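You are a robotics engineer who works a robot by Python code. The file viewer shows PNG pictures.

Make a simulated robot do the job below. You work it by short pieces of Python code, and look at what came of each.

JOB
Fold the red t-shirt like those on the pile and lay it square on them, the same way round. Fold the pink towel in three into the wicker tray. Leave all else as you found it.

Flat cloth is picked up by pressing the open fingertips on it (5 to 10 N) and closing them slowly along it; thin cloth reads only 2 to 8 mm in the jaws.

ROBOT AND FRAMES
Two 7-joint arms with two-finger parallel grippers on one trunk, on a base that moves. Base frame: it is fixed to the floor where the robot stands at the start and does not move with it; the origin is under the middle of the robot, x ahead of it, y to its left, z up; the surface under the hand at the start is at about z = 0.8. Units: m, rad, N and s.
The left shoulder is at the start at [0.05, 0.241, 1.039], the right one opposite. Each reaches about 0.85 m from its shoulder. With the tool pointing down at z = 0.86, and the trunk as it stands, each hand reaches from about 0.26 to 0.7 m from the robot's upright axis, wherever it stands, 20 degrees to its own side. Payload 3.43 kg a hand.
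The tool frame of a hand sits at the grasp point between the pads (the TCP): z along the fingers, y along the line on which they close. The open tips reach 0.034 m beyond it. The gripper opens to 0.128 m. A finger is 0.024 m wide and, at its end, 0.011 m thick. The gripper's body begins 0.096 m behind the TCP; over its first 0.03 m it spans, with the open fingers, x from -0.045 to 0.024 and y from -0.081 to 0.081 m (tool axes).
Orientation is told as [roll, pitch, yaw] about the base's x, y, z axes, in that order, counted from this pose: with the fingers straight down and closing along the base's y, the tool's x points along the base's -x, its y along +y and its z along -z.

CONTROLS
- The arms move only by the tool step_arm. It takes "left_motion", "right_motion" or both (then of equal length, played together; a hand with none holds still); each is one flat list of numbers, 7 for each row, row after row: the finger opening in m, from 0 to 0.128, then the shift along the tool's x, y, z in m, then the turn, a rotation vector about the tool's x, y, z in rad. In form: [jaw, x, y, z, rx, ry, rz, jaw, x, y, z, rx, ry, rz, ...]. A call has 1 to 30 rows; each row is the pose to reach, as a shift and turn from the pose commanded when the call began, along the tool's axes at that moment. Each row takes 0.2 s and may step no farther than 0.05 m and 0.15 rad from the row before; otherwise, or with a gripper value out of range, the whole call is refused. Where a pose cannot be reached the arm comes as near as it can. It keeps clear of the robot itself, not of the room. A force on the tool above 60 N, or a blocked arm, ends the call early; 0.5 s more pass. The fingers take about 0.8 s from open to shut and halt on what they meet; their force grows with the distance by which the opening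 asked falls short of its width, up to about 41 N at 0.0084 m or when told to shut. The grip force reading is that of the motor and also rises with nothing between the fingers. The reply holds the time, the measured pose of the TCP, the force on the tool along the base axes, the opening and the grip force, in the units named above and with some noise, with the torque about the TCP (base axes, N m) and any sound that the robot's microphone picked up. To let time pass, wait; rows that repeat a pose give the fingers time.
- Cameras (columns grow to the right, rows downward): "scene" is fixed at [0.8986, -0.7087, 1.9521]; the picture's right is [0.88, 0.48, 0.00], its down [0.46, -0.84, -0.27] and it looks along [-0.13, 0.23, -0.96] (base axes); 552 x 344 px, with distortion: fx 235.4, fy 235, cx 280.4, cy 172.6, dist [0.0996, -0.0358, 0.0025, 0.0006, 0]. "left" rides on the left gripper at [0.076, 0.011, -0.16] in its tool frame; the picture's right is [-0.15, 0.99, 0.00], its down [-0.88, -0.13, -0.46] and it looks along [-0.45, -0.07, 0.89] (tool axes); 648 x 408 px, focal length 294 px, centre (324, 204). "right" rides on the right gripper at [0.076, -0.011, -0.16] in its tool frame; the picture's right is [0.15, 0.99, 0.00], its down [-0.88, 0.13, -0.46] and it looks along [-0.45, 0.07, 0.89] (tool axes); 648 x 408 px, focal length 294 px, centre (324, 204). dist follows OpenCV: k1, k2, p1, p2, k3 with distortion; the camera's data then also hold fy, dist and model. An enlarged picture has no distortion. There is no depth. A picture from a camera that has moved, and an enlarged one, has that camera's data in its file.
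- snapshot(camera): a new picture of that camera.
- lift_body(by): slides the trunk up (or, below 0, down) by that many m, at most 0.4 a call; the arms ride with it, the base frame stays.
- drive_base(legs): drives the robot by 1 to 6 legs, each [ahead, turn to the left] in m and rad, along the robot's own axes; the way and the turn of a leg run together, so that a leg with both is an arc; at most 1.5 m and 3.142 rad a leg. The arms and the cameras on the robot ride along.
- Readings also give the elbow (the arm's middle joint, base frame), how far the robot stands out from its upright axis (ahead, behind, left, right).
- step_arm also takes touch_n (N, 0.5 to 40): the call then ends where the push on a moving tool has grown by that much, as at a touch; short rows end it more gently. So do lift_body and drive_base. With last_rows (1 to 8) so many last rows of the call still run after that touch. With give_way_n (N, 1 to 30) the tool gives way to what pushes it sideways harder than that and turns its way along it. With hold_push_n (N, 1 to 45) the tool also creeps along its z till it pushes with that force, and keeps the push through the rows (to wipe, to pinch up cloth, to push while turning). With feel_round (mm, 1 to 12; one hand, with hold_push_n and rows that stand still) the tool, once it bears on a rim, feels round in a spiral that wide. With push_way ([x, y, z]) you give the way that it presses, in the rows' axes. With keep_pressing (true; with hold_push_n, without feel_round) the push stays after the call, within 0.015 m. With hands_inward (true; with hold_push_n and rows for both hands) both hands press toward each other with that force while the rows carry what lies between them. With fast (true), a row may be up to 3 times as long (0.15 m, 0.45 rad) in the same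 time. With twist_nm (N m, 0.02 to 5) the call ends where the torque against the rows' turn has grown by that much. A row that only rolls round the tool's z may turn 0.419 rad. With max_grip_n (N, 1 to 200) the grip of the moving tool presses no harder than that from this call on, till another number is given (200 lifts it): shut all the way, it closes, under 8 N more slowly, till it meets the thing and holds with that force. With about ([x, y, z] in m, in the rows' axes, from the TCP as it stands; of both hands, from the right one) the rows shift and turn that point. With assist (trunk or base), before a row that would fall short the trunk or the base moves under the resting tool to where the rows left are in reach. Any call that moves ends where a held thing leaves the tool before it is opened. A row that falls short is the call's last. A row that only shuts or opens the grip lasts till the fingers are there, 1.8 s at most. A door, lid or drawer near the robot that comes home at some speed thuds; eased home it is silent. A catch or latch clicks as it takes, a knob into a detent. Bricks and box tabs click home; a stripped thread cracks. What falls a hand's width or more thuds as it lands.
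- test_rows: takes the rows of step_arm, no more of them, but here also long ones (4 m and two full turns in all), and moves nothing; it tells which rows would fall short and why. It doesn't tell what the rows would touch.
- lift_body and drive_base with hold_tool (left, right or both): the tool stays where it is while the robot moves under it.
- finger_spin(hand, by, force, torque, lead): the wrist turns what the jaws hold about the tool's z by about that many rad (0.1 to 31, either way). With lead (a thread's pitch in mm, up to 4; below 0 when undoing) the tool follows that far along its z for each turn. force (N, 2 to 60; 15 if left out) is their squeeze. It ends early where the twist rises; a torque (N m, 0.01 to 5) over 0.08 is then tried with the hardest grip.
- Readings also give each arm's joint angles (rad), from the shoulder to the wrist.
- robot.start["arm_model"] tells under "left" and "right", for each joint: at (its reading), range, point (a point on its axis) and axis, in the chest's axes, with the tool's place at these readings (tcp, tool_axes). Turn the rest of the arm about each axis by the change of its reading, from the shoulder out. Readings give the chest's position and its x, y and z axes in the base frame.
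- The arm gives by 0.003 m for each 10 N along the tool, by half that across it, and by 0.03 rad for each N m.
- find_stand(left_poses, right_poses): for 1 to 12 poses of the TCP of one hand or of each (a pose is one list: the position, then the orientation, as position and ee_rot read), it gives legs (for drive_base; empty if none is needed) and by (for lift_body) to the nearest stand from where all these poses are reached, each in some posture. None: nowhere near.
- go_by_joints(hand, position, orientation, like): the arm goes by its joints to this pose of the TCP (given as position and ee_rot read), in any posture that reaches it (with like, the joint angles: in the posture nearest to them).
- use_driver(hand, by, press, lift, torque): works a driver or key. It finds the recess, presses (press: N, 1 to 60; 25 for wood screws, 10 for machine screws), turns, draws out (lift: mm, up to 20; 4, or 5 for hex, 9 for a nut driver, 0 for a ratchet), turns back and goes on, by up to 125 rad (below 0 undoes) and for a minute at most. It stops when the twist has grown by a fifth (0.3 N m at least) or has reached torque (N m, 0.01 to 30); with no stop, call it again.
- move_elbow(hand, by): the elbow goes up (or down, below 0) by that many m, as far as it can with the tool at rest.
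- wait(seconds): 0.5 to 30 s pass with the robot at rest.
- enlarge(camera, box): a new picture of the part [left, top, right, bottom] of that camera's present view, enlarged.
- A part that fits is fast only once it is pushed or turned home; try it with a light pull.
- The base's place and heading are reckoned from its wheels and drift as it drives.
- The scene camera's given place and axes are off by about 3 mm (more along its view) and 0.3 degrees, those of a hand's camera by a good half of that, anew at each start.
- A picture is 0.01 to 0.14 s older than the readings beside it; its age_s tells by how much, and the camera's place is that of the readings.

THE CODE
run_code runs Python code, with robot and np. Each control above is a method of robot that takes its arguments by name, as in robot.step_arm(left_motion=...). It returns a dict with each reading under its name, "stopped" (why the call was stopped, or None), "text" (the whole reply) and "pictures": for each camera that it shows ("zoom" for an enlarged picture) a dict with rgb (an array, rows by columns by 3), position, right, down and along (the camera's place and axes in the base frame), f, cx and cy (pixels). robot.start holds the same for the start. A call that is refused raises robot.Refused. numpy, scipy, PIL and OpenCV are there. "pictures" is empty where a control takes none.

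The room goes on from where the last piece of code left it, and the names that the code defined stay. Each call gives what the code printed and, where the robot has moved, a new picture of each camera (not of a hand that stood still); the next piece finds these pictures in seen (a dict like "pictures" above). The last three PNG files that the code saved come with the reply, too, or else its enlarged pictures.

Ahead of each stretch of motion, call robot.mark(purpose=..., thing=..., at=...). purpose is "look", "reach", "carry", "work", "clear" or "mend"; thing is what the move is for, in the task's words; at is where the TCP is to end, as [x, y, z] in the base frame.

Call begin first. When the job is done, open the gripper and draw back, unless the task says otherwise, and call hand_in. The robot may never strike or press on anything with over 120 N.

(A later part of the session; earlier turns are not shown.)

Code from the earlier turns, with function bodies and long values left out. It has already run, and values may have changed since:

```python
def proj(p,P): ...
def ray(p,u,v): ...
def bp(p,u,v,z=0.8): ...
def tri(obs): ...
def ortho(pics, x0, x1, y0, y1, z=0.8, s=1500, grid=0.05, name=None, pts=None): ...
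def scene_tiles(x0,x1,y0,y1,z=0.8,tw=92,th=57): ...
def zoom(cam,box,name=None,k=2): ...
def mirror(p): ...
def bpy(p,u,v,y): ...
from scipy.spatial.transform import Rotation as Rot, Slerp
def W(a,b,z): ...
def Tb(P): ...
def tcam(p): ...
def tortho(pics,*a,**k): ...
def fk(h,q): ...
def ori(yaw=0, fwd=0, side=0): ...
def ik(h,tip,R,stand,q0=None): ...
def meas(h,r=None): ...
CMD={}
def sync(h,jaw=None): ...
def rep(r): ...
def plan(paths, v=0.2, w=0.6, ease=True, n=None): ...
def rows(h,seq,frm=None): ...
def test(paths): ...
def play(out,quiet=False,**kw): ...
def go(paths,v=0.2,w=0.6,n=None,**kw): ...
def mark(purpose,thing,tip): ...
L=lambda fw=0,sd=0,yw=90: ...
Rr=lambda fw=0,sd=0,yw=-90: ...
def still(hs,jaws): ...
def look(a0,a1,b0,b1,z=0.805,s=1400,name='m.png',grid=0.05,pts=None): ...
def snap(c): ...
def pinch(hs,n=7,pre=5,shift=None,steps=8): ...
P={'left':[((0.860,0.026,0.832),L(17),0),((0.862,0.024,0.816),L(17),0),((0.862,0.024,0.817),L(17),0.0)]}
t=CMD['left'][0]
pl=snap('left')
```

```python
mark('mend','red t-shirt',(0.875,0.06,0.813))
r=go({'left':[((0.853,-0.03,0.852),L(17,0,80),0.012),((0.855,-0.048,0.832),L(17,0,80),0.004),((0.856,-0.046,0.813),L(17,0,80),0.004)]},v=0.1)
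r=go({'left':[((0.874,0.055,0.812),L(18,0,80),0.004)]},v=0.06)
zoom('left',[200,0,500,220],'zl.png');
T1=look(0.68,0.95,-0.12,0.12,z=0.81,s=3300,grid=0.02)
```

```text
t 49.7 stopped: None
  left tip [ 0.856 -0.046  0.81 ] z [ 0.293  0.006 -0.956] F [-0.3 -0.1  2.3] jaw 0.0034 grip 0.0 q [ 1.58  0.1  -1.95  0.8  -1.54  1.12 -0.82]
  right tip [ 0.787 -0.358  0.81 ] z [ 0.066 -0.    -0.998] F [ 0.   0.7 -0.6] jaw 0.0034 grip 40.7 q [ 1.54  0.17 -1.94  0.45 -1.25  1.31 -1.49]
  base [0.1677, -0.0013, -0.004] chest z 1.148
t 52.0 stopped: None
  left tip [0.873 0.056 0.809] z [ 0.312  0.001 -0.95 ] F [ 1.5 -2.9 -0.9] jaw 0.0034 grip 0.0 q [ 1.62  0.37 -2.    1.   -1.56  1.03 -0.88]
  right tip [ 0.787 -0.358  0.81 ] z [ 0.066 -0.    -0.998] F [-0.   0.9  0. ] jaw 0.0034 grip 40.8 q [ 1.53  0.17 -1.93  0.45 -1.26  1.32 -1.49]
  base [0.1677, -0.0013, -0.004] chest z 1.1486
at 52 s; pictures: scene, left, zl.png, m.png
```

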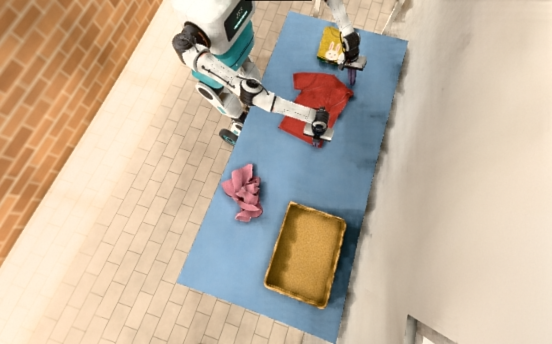

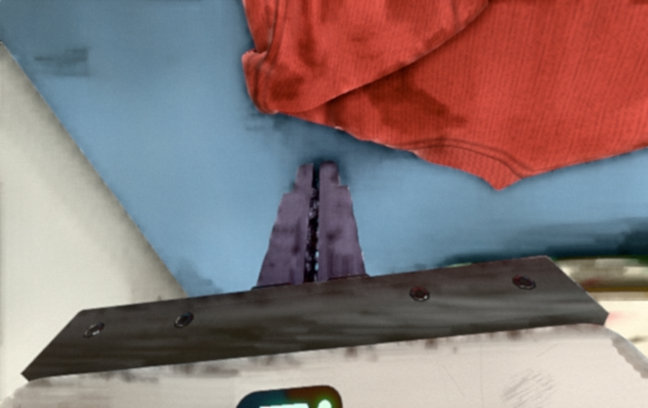

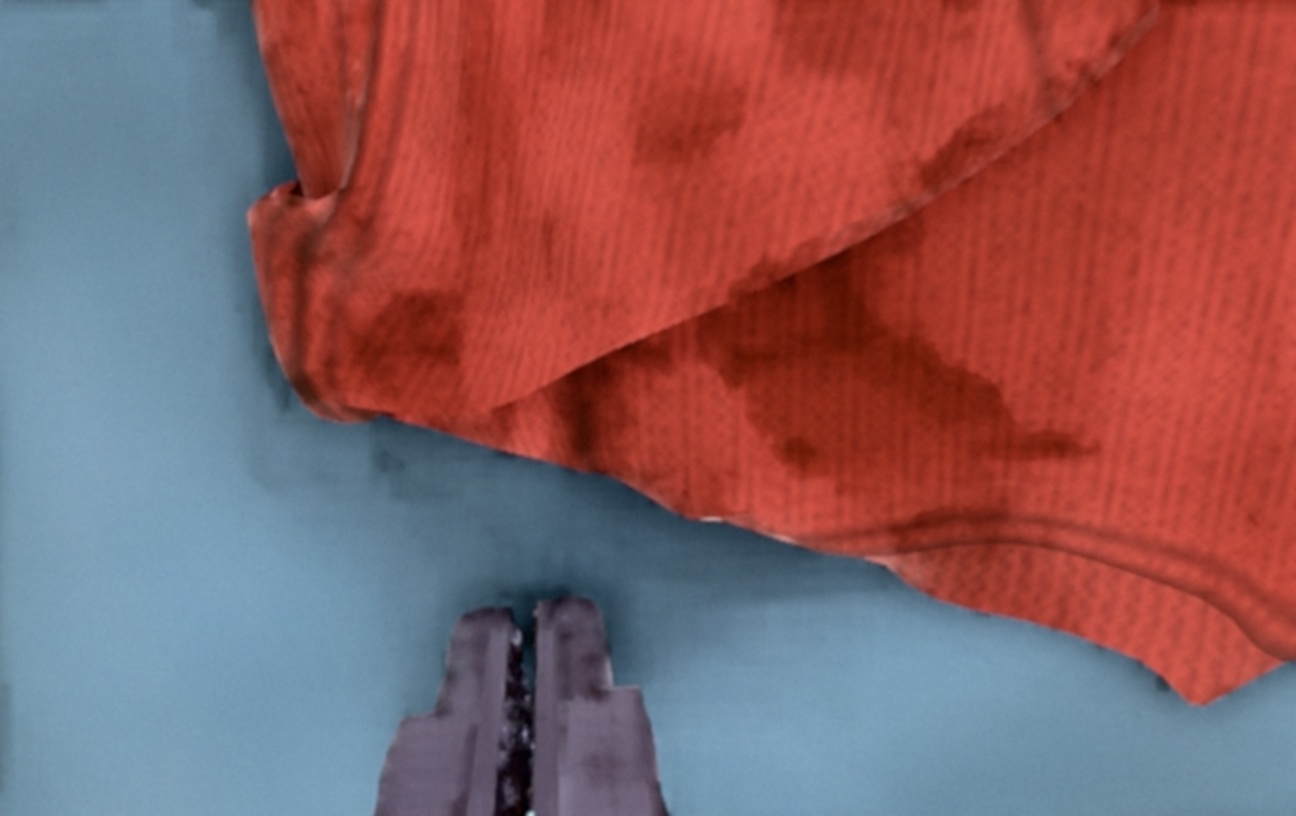

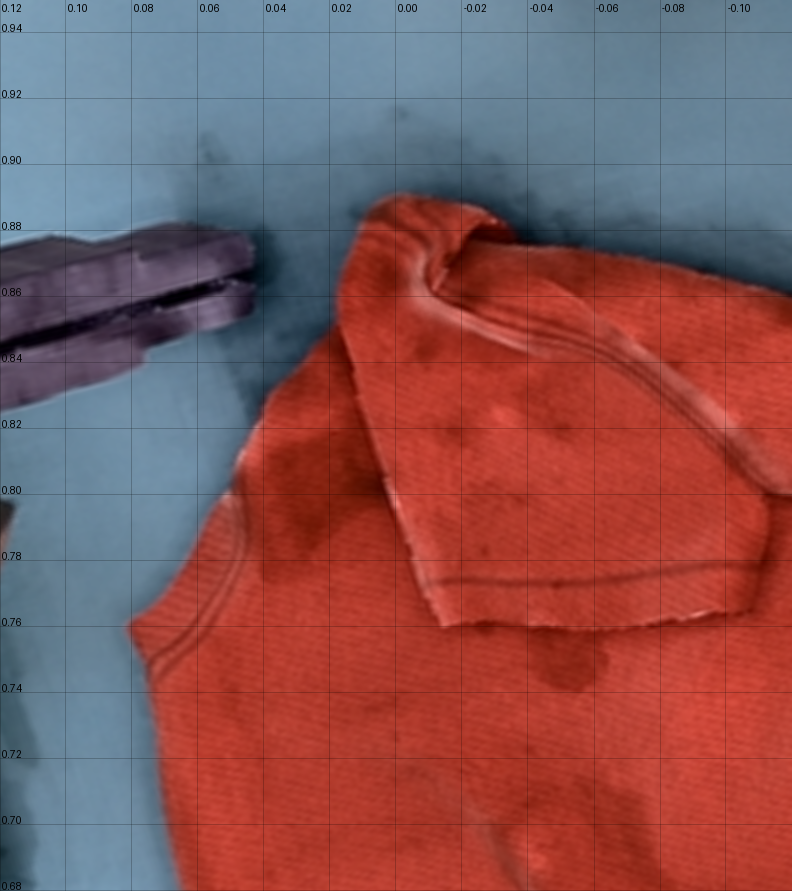

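```python
T1=look(0.48,0.92,-0.45,0.12,s=1900)
LP=lambda fw,sd,yw=80: ori(yw,fw,sd)
test({'left':[((0.83,0.04,0.88),LP(12,0),0.03),((0.62,-0.24,0.88),LP(0,-35),0.03),((0.60,-0.315,0.803),LP(0,-40),0.03)]})
PL=[((0.80,0.0,0.90),LP(10,-10),0.03),((0.60,-0.315,0.803),LP(0,-40),0.03),((0.58,-0.2,1.02),LP(0,-35,85),0),((0.56,0.03,1.26),LP(10,-30,90),0),((0.56,-0.19,1.04),LP(0,-38,90),0),((0.56,-0.41,0.815),LP(0,-45,90),0)]
PR=[(CMD['right'][0],CMD['right'][1],0),(CMD['right'][0],CMD['right'][1],0),((0.815,-0.22,1.02),Rr(22,20),0),((0.805,0.03,1.26),Rr(45,35),0),((0.805,-0.19,1.04),Rr(25,18),0),((0.805,-0.41,0.815),Rr(14,0),0)]
test({'left':PL,'right':PR})
```

```text
every row is in reach
every row is in reach
at 52 s; pictures: scene, m.png
```

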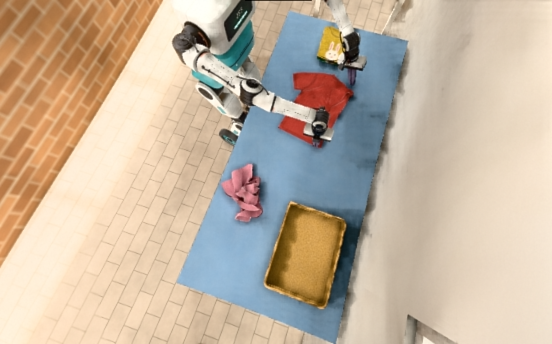

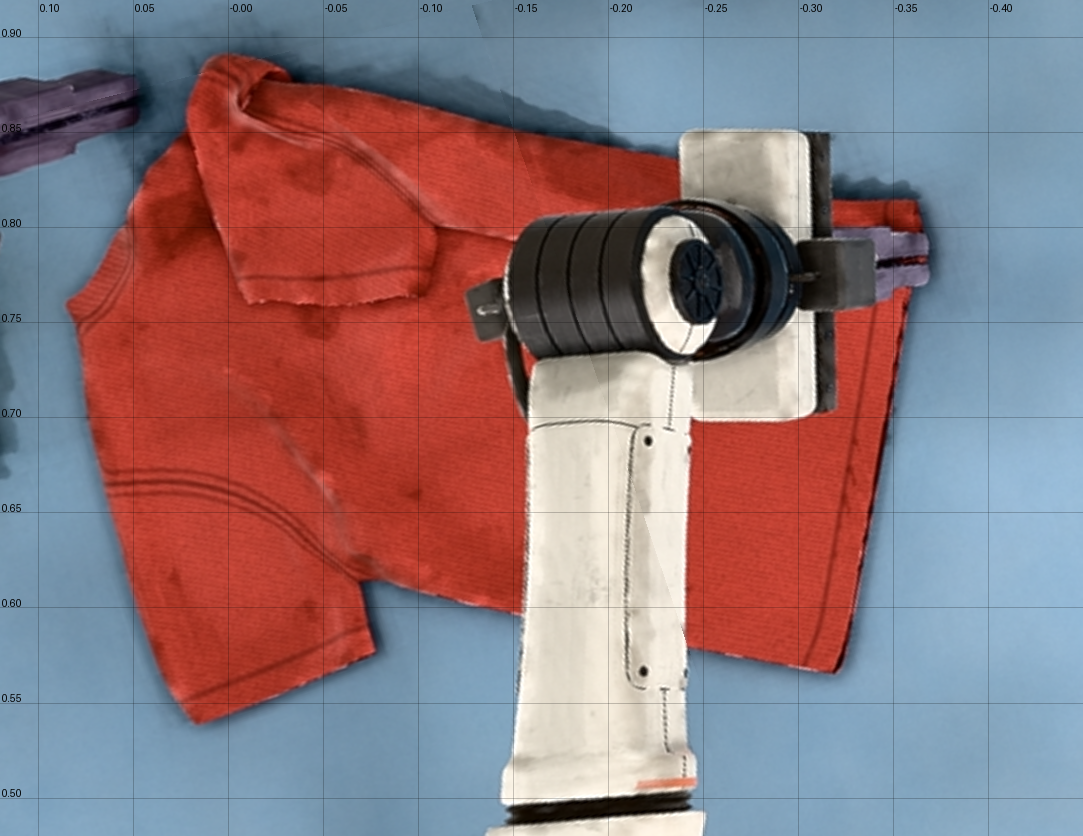

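```python
def Z(d): return Rot.from_euler('z',d,degrees=True).as_matrix()
Rn=Z(-10)@ori(90,0,-48)
P={'left':[((0.85,0.035,0.865),Z(-10)@ori(90,12,-5),0.012),((0.66,-0.17,0.875),Z(-10)@ori(90,0,-38),0.03),((0.606,-0.285,0.845),Rn,0.036),((0.601,-0.311,0.821),Rn,0.036)]}
test(P)
mark('mend','red t-shirt',(0.60,-0.32,0.811))
r=go(P,v=0.2)
zoom('left',[200,60,500,250],'zl.png');
```

```text
every row is in reach
t 55.3 stopped: None
  left tip [ 0.599 -0.311  0.816] z [-0.132 -0.727 -0.674] F [0.7 1.3 2.7] jaw 0.0338 grip 0.0 q [ 1.34  0.14 -1.73  1.3  -1.25  0.59 -0.68]
  right tip [ 0.787 -0.358  0.81 ] z [ 0.066 -0.    -0.998] F [0.6 0.8 0.2] jaw 0.0034 grip 40.9 q [ 1.53  0.17 -1.93  0.45 -1.26  1.32 -1.49]
  base [0.1677, -0.0013, -0.004] chest z 1.1486
at 55 s; pictures: scene, left, zl.png
```

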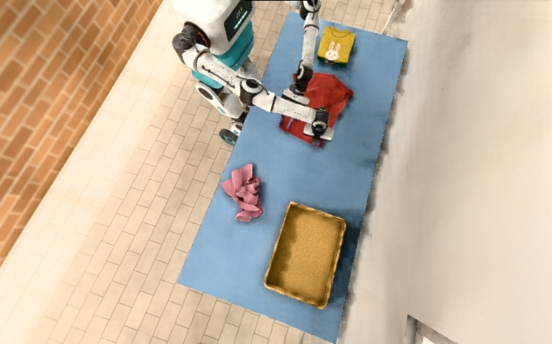

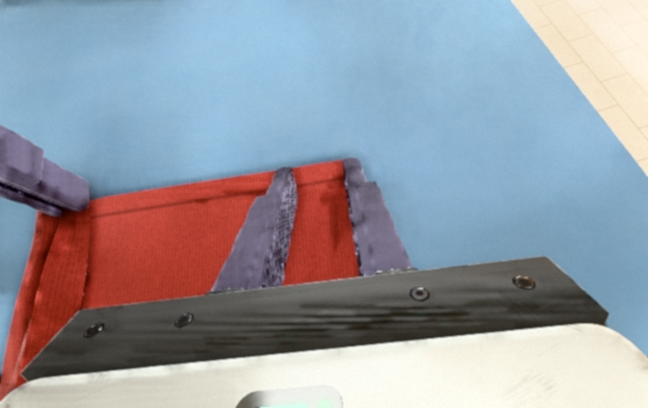

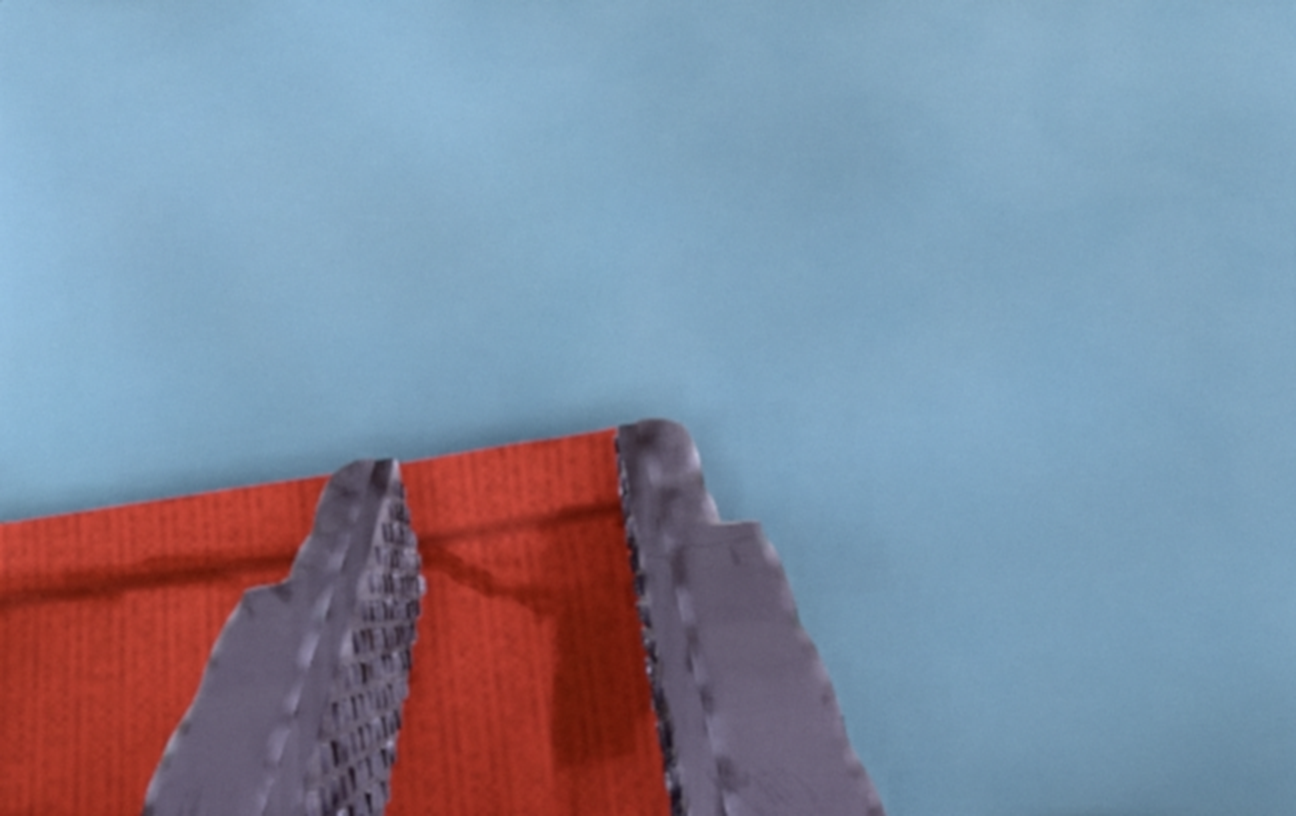

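```python
mark('mend','red t-shirt',(0.61,-0.32,0.811))
r=pinch(['left'],n=6,pre=4,shift={'left':(0.014,-0.0025,0)})
zoom('left',[200,60,500,250],'zl.png');
```

```text
t 58.4 stopped: None
  left tip [ 0.613 -0.319  0.812] z [-0.13  -0.729 -0.672] F [-0.9 -0.3  6.7] jaw 0.003 grip 10.4 q [ 1.31  0.1  -1.7   1.2  -1.21  0.63 -0.76]
  right tip [ 0.787 -0.358  0.811] z [ 0.068 -0.    -0.998] F [0.6 0.6 0.1] jaw 0.0034 grip 41.2 q [ 1.53  0.17 -1.93  0.45 -1.26  1.32 -1.49]
  base [0.1677, -0.0013, -0.004] chest z 1.1486
at 58 s; pictures: scene, left, zl.png
```

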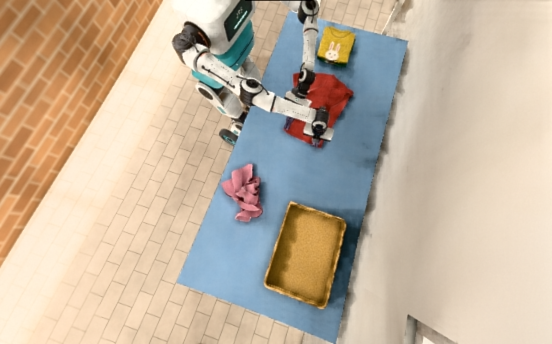

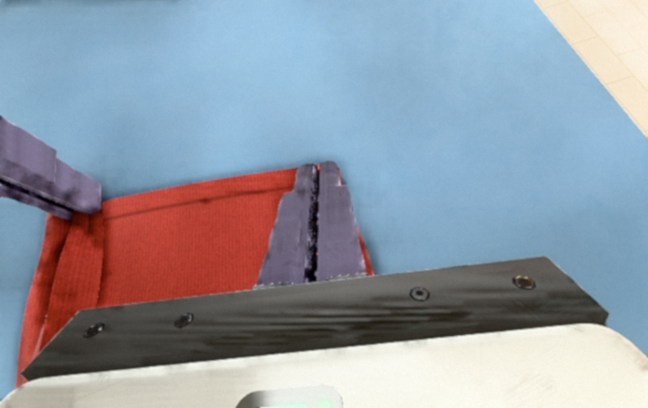

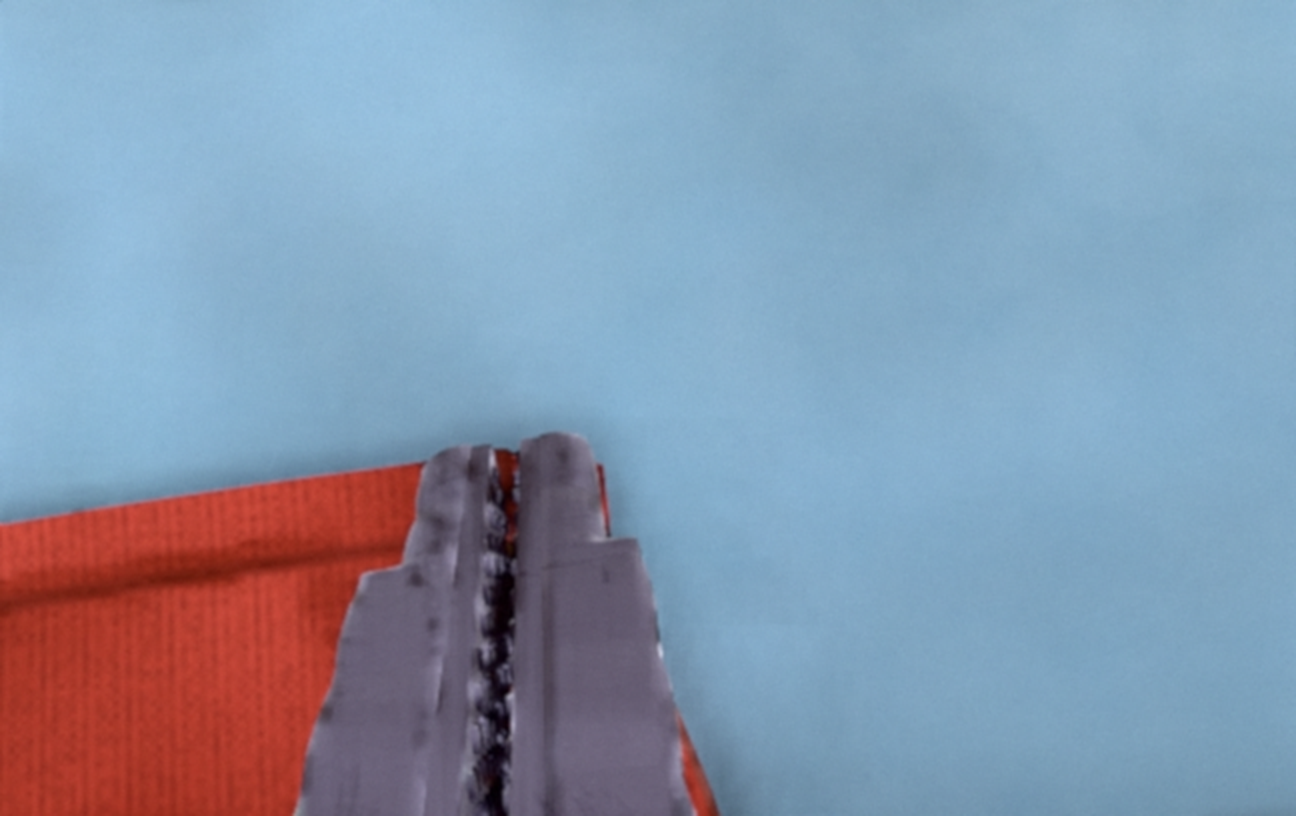

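```python
P={'left':[((0.60,-0.305,0.86),Z(-7)@ori(90,0,-45),0),((0.578,-0.21,1.04),Z(-2)@ori(90,0,-36),0),((0.571,-0.08,1.20),ori(90,7,-31),0),((0.571,0.03,1.27),ori(90,10,-28),0)],
   'right':[((0.81,-0.335,0.86),Rr(10,3),0),((0.812,-0.22,1.04),Rr(24,20),0),((0.809,-0.08,1.20),Rr(38,30),0),((0.809,0.03,1.27),Rr(45,35),0)]}
test(P)
mark('mend','red t-shirt',(0.57,0.03,1.27))
r=go(P,v=0.17)
zoom('scene',[240,0,400,110],'zs.png');
```

```text
every row is in reach
t 62.8 stopped: None
  left tip [0.571 0.029 1.268] z [ 0.15  -0.469 -0.87 ] F [ 0.8 -0.7  1.3] jaw 0.003 grip 10.2 q [ 2.38  0.81 -1.42  1.63 -0.86  1.69 -0.33]
  right tip [0.809 0.029 1.265] z [ 0.581  0.575 -0.576] F [-0.7 -0.9 -2.1] jaw 0.0034 grip 40.8 q [ 2.12  0.01 -1.57  0.87 -1.12  0.96 -1.06]
  base [0.1677, -0.0013, -0.004] chest z 1.1483
at 63 s; pictures: scene, right, left, zs.png
```

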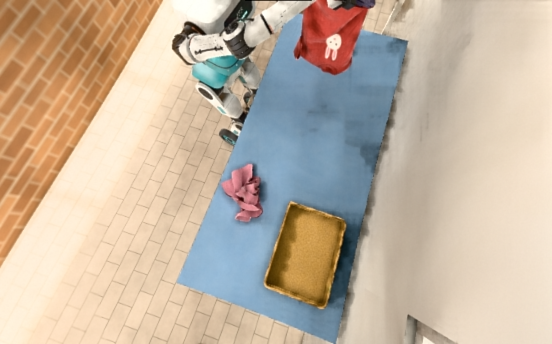

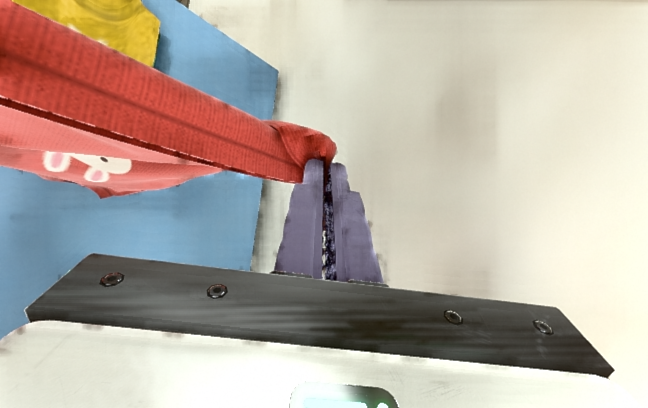

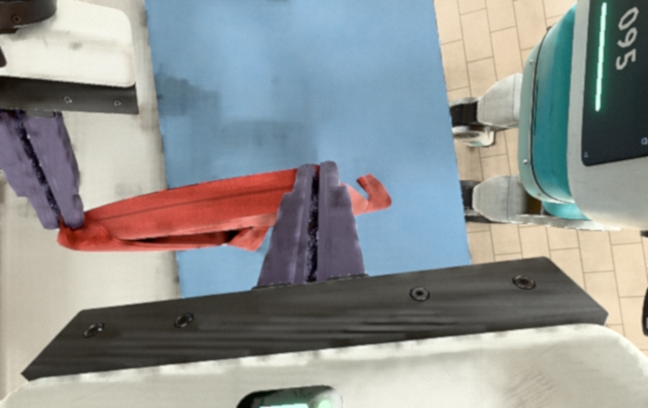

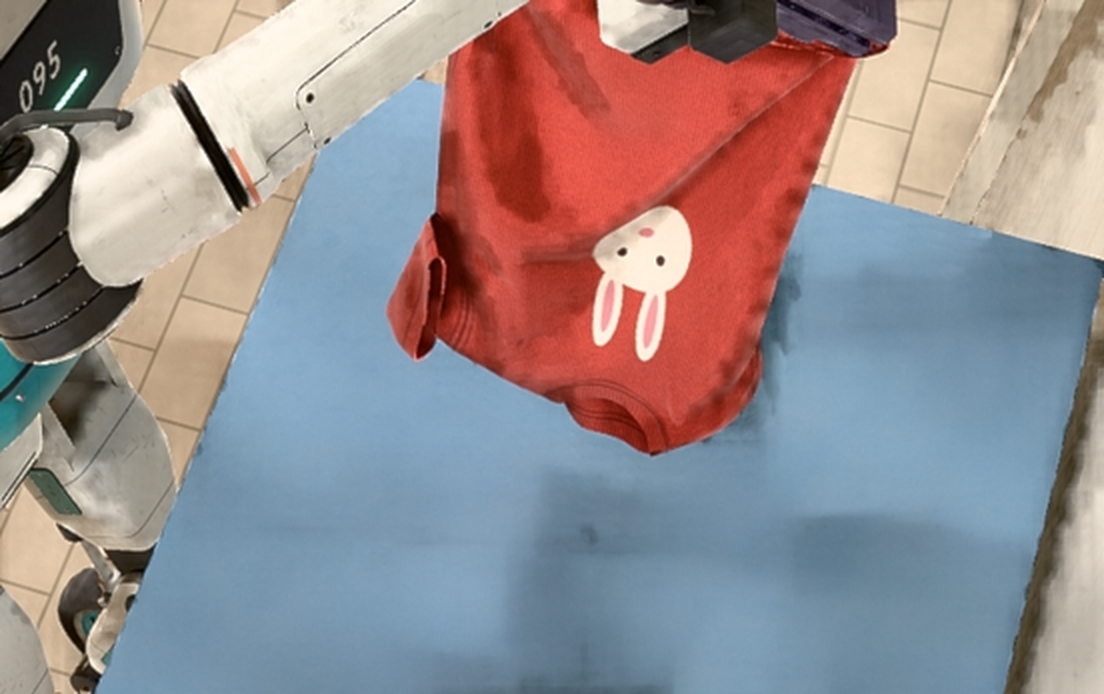

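```python
zs=zoom('scene',[280,25,370,85],'zs.png')
zl=zoom('left',[300,140,440,240],'zl.png')
zr=zoom('right',[0,100,300,260],'zr.png')
```

```text
at 68 s; pictures: zs.png, zl.png, zr.png
```

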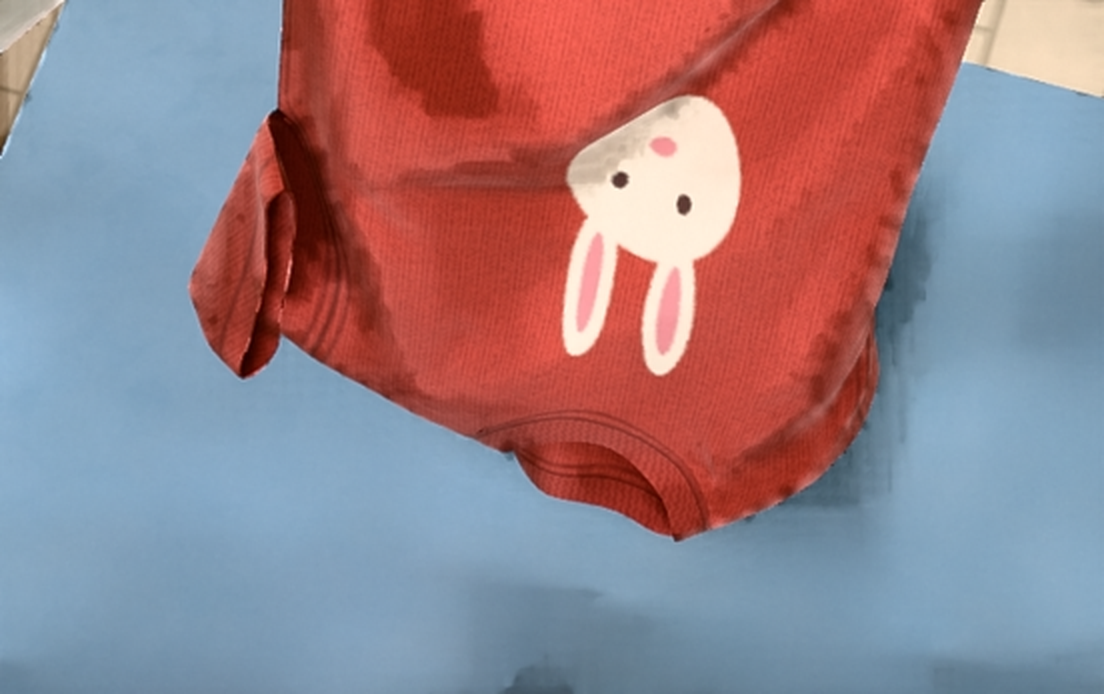

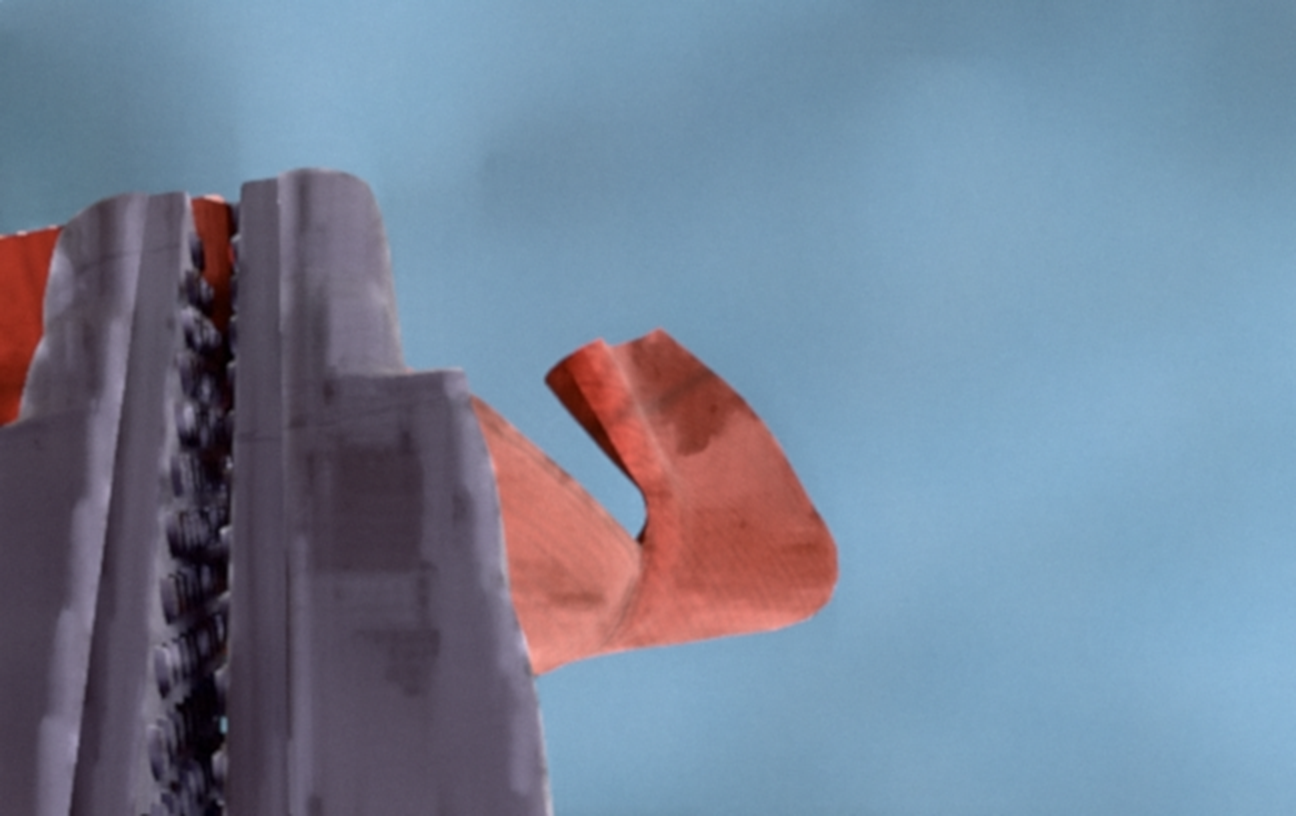

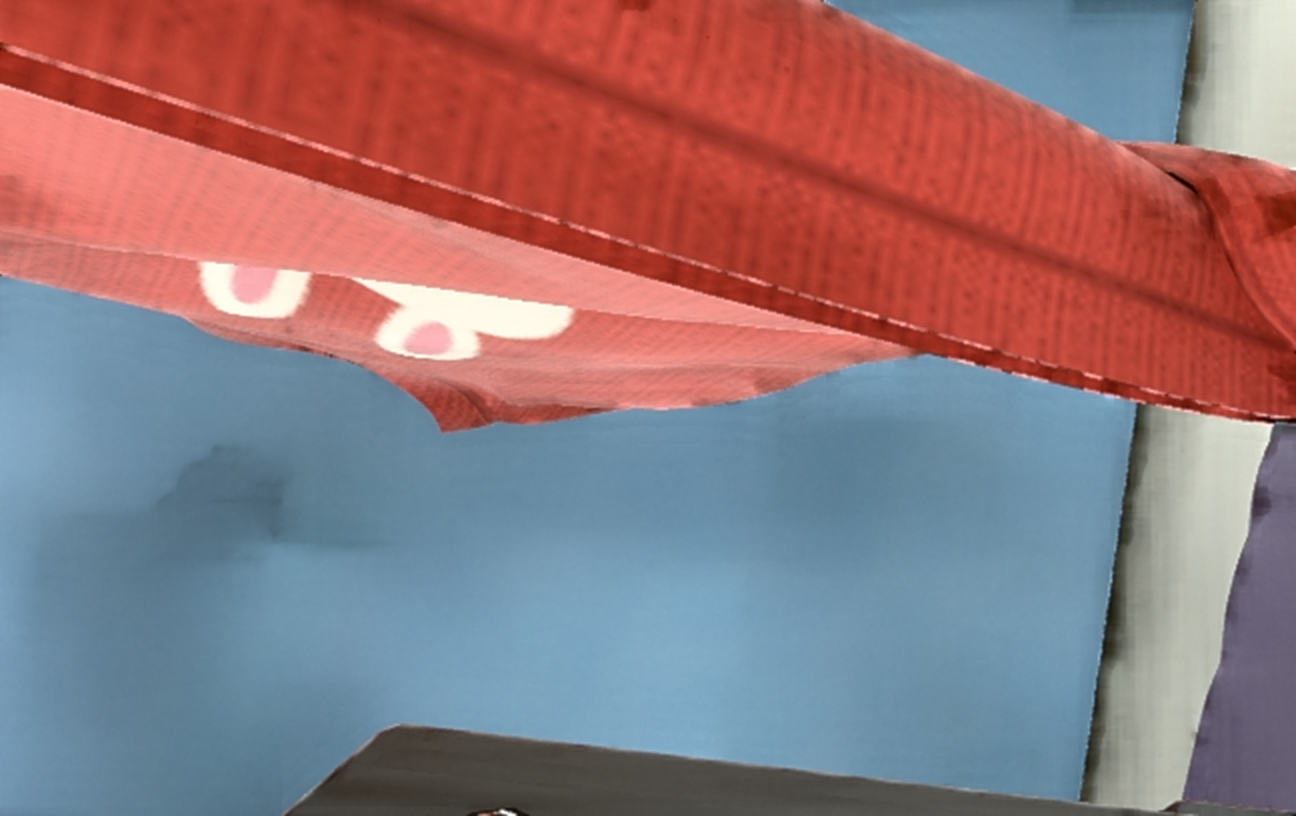

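```python
def T3(*obs):
    X,e=tri([(p,u/2,v/2) for p,u,v in obs]); return Tb(X).round(3),e
print('cuff top corner',T3((zs,243,378),(zl,660,331)))
print('sleeve bend',T3((zs,191,290),(zl,836,570)))
print('cuff low corner',T3((zs,285,193),(zl,575,358)))
print('far collar tip',T3((zs,678,541),(zr,443,432)))
print('near ear',T3((zs,577,356),(zr,262,317)))
```

```text
cuff top corner (array([0.563, 0.012, 0.933]), [array([ 0.3, -0.1]), array([ 0.7, -0.2])])
sleeve bend (array([0.528, 0.069, 0.913]), [array([6., 0.]), array([11.3, -4.6])])
cuff low corner (array([0.571, 0.022, 1.028]), [array([ 1.4, -0.2]), array([ 2.9, -1.2])])
far collar tip (array([0.764, 0.029, 0.889]), [array([ 0.7, -0.2]), array([-1.3,  0. ])])
near ear (array([0.702, 0.042, 0.965]), [array([ 4.6, -0.2]), array([-10.2,  -0.5])])
at 68 s; pictures: none, as the robot has not moved
```

```python
def bpb(p,u,v,b):
    q=tcam(p); return bpy(q,u/2,v/2,b)
for nm,uv in [('far tip',(678,541)),('near tip',(515,455)),('far ear',(660,375)),('near ear',(577,356)),('chin',(690,97)),('eyeN',(620,180)),('eyeF',(684,204)),('near seam top',(325,360)),('armpit',(278,112))]:
    print(nm,[bpb(zs,*uv,b).round(3) for b in (0.03,0.05,0.07)])
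print('far ear',T3((zs,660,375),(zr,428,358)))
print(zr['position'],zr['age_s'])
```

```text
far tip [array([0.763, 0.03 , 0.888]), array([0.763, 0.05 , 0.864]), array([0.763, 0.07 , 0.84 ])]
near tip [array([0.684, 0.03 , 0.912]), array([0.682, 0.05 , 0.888]), array([0.68 , 0.07 , 0.865])]
far ear [array([0.734, 0.03 , 0.979]), array([0.734, 0.05 , 0.957]), array([0.733, 0.07 , 0.935])]
near ear [array([0.699, 0.03 , 0.977]), array([0.698, 0.05 , 0.955]), array([0.696, 0.07 , 0.933])]
chin [array([0.716, 0.03 , 1.113]), array([0.715, 0.05 , 1.094]), array([0.714, 0.07 , 1.075])]
eyeN [array([0.698, 0.03 , 1.068]), array([0.697, 0.05 , 1.049]), array([0.696, 0.07 , 1.029])]
eyeF [array([0.725, 0.03 , 1.065]), array([0.724, 0.05 , 1.045]), array([0.723, 0.07 , 1.025])]
near seam top [array([0.594, 0.03 , 0.936]), array([0.59 , 0.05 , 0.913]), array([0.586, 0.07 , 0.89 ])]
armpit [array([0.562, 0.03 , 1.057]), array([0.557, 0.05 , 1.037]), array([0.553, 0.07 , 1.017])]
far ear (array([0.737, 0.04 , 0.969]), [array([ 4.1, -0.6]), array([-7.8,  0.1])])
[0.652 0.097 1.399] 0.051
at 68 s; pictures: none, as the robot has not moved
```

```python
def hem(ac,b,z,lf,ls,rf,rs): return ((ac-0.119,b,z),ori(90,lf,ls),0),((ac+0.119,b,z),Rr(rf,rs),0)
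K=[hem(0.625,0.045,1.24,6,-28,38,35),hem(0.63,0.01,1.19,4,-30,34,32),hem(0.66,-0.045,1.14,3,-32,32,28),hem(0.70,-0.11,1.08,2,-35,30,24),hem(0.71,-0.175,1.02,0,-38,27,19)]
P={'left':[k[0] for k in K],'right':[k[1] for k in K]}
test(P)
mark('mend','red t-shirt',(0.59,-0.175,1.02))
r=go(P,v=0.15)
zoom('scene',[250,20,390,125],'zs.png');
```

```text
every row is in reach
t 71.4 stopped: None
  left tip [ 0.591 -0.176  1.018] z [ 0.001 -0.612 -0.791] F [ 2.  -1.5  1.6] jaw 0.003 grip 9.6 q [ 1.9   0.52 -1.7   1.85 -1.22  0.88 -0.12]
  right tip [ 0.829 -0.176  1.015] z [ 0.429  0.326 -0.842] F [-0.5  0.8 -0.2] jaw 0.0034 grip 40.8 q [ 1.87  0.31 -1.81  1.06 -1.19  1.02 -1.13]
  base [0.1677, -0.0012, -0.004] chest z 1.1486
at 72 s; pictures: scene, right, left, zs.png
```

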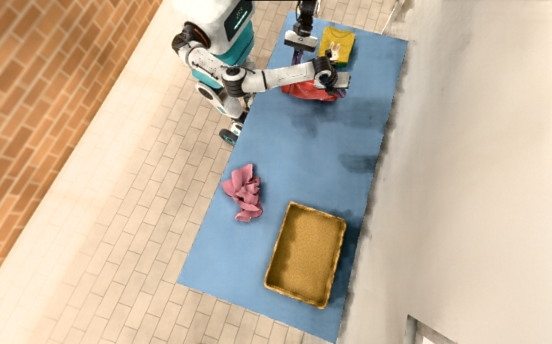

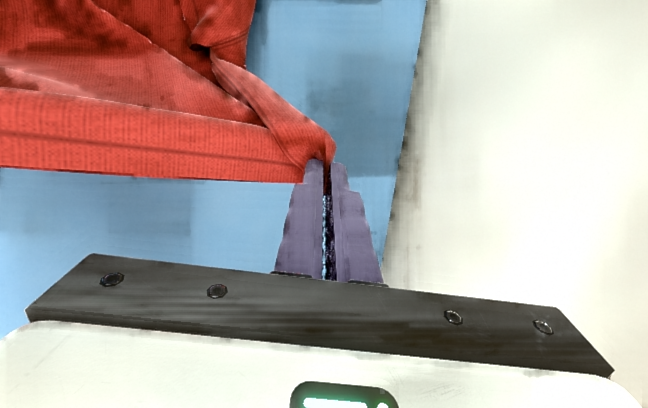

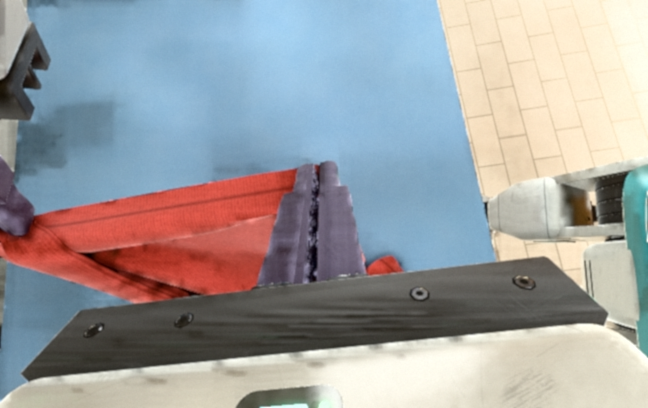

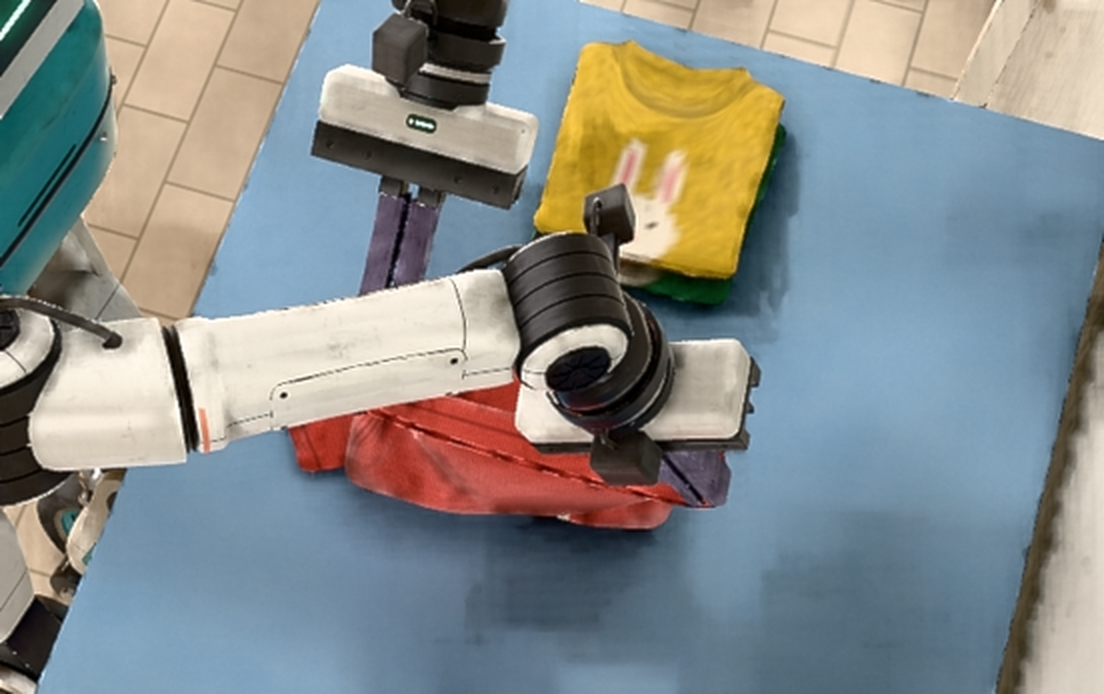

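```python
K=[hem(0.70,-0.30,0.905,0,-42,20,9),hem(0.69,-0.375,0.84,0,-45,16,2),hem(0.69,-0.412,0.822,0,-45,14,0)]
P={'left':[k[0] for k in K],'right':[k[1] for k in K]}
mark('mend','red t-shirt',(0.57,-0.412,0.822))
r=go(P,v=0.15)
T1=look(0.38,0.95,-0.5,0.15,s=1700)
```

```text
t 74.6 stopped: None
  left tip [ 0.57  -0.413  0.82 ] z [ 0.001 -0.707 -0.707] F [1.3 0.5 2.6] jaw 0.003 grip 9.6 q [ 1.43 -0.21 -1.87  1.11 -1.5   0.48 -0.1 ]
  right tip [ 0.807 -0.413  0.817] z [ 0.245 -0.003 -0.969] F [ 0.7  1.1 -0.6] jaw 0.0034 grip 41.3 q [ 1.58  0.38 -1.95  0.7  -1.31  1.09 -1.44]
  base [0.1677, -0.0013, -0.004] chest z 1.1487
at 77 s; pictures: scene, right, left, m.png
```

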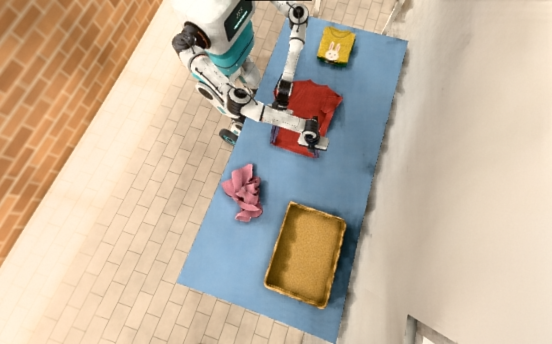

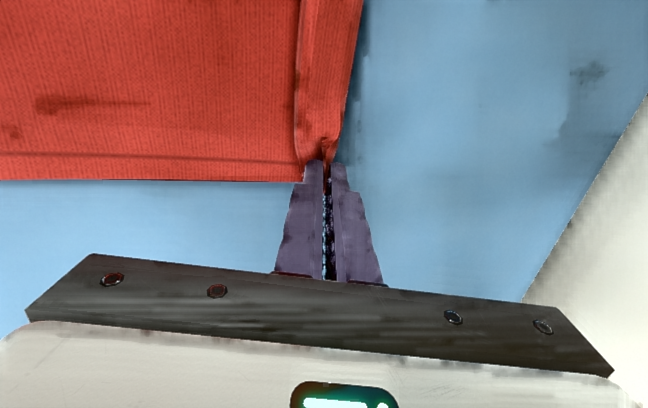

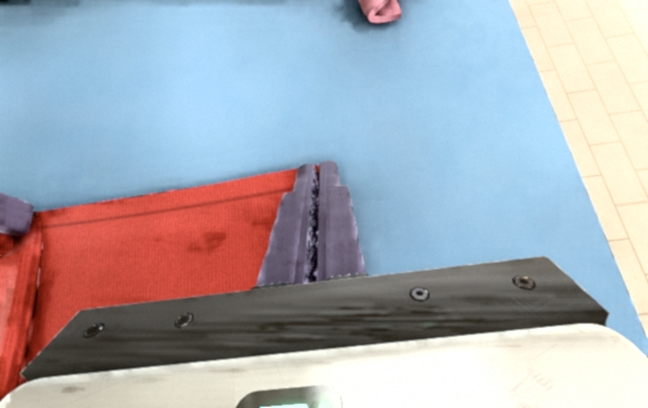

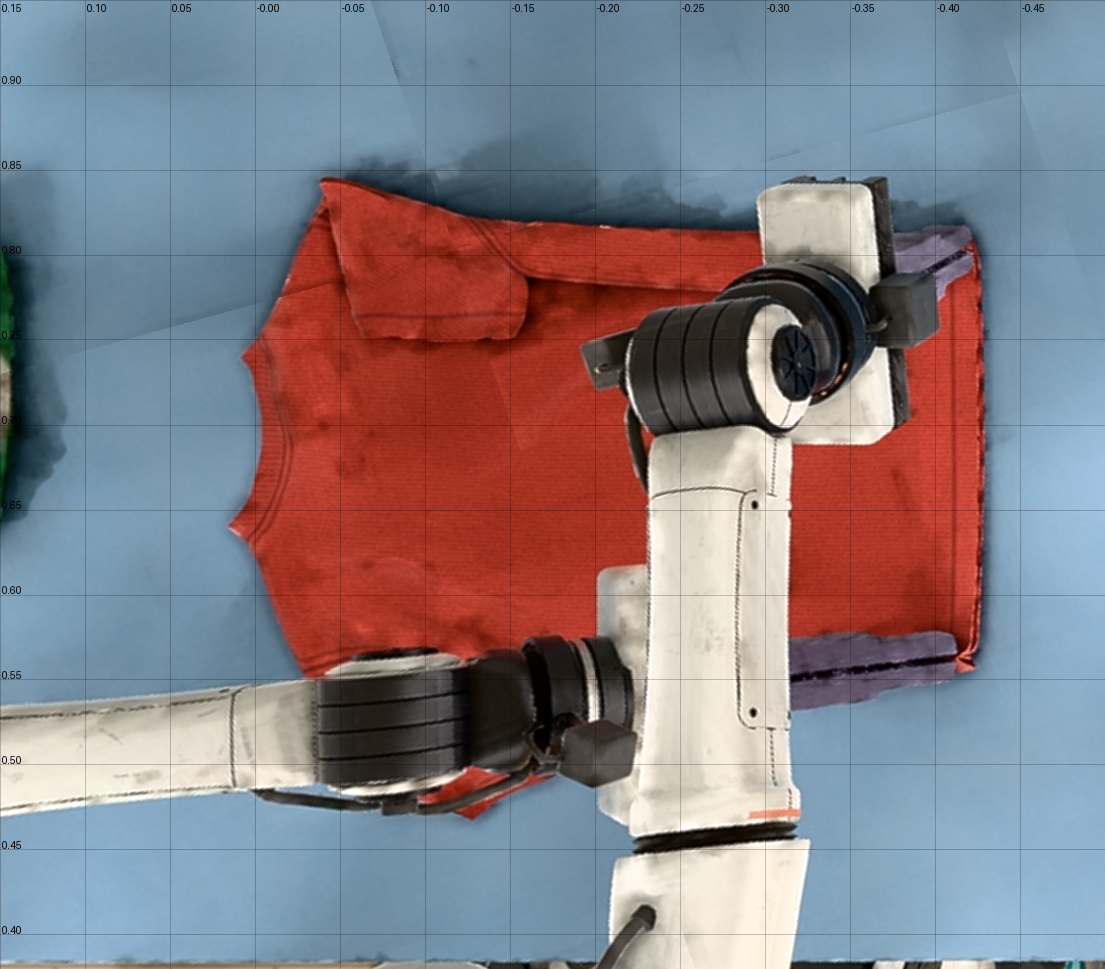

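```python
mark('clear','red t-shirt',(0.555,-0.39,0.85))
Rn=ori(90,0,-45)
s=[(np.array([0.571,-0.412,0.8165]),Rn,0.0)]+[(np.array([0.571-0.017*k/3,-0.412,0.8165]),Rn,0.036*k/3) for k in range(1,4)]+[(np.array([0.553,-0.412,0.817]),Rn,0.038)]
r=play({'left':s},quiet=True)
mark('reach','red t-shirt',(0.765,-0.075,0.85))
r=go({'left':[((0.556,-0.395,0.85),Rn,0.038),((0.64,-0.22,0.885),ori(90,0,-22),0.038),((0.765,-0.072,0.855),ori(90,0,0),0.036)]},v=0.2)
pl=snap('left'); tortho(pl,0.62,0.89,-0.22,0.04,z=0.81,s=3300,grid=0.02,name='l.png')
T1=look(0.38,0.9,-0.48,0.1,s=1800)
zl=zoom('left',[170,20,470,230],'zl.png');
```

```text
t 81.5 stopped: None
  left tip [ 0.764 -0.072  0.853] z [-0.004 -0.003 -1.   ] F [-0.9 -1.   0.6] jaw 0.0361 grip 0.1 q [ 1.68  0.07 -1.95  0.84 -1.23  1.37 -0.68]
  right tip [ 0.807 -0.413  0.817] z [ 0.245 -0.003 -0.969] F [ 0.7  1.5 -1.4] jaw 0.0034 grip 41.2 q [ 1.58  0.38 -1.95  0.71 -1.31  1.09 -1.44]
  base [0.1677, -0.0013, -0.004] chest z 1.1478
at 82 s; pictures: scene, left, l.png, m.png, zl.png
```

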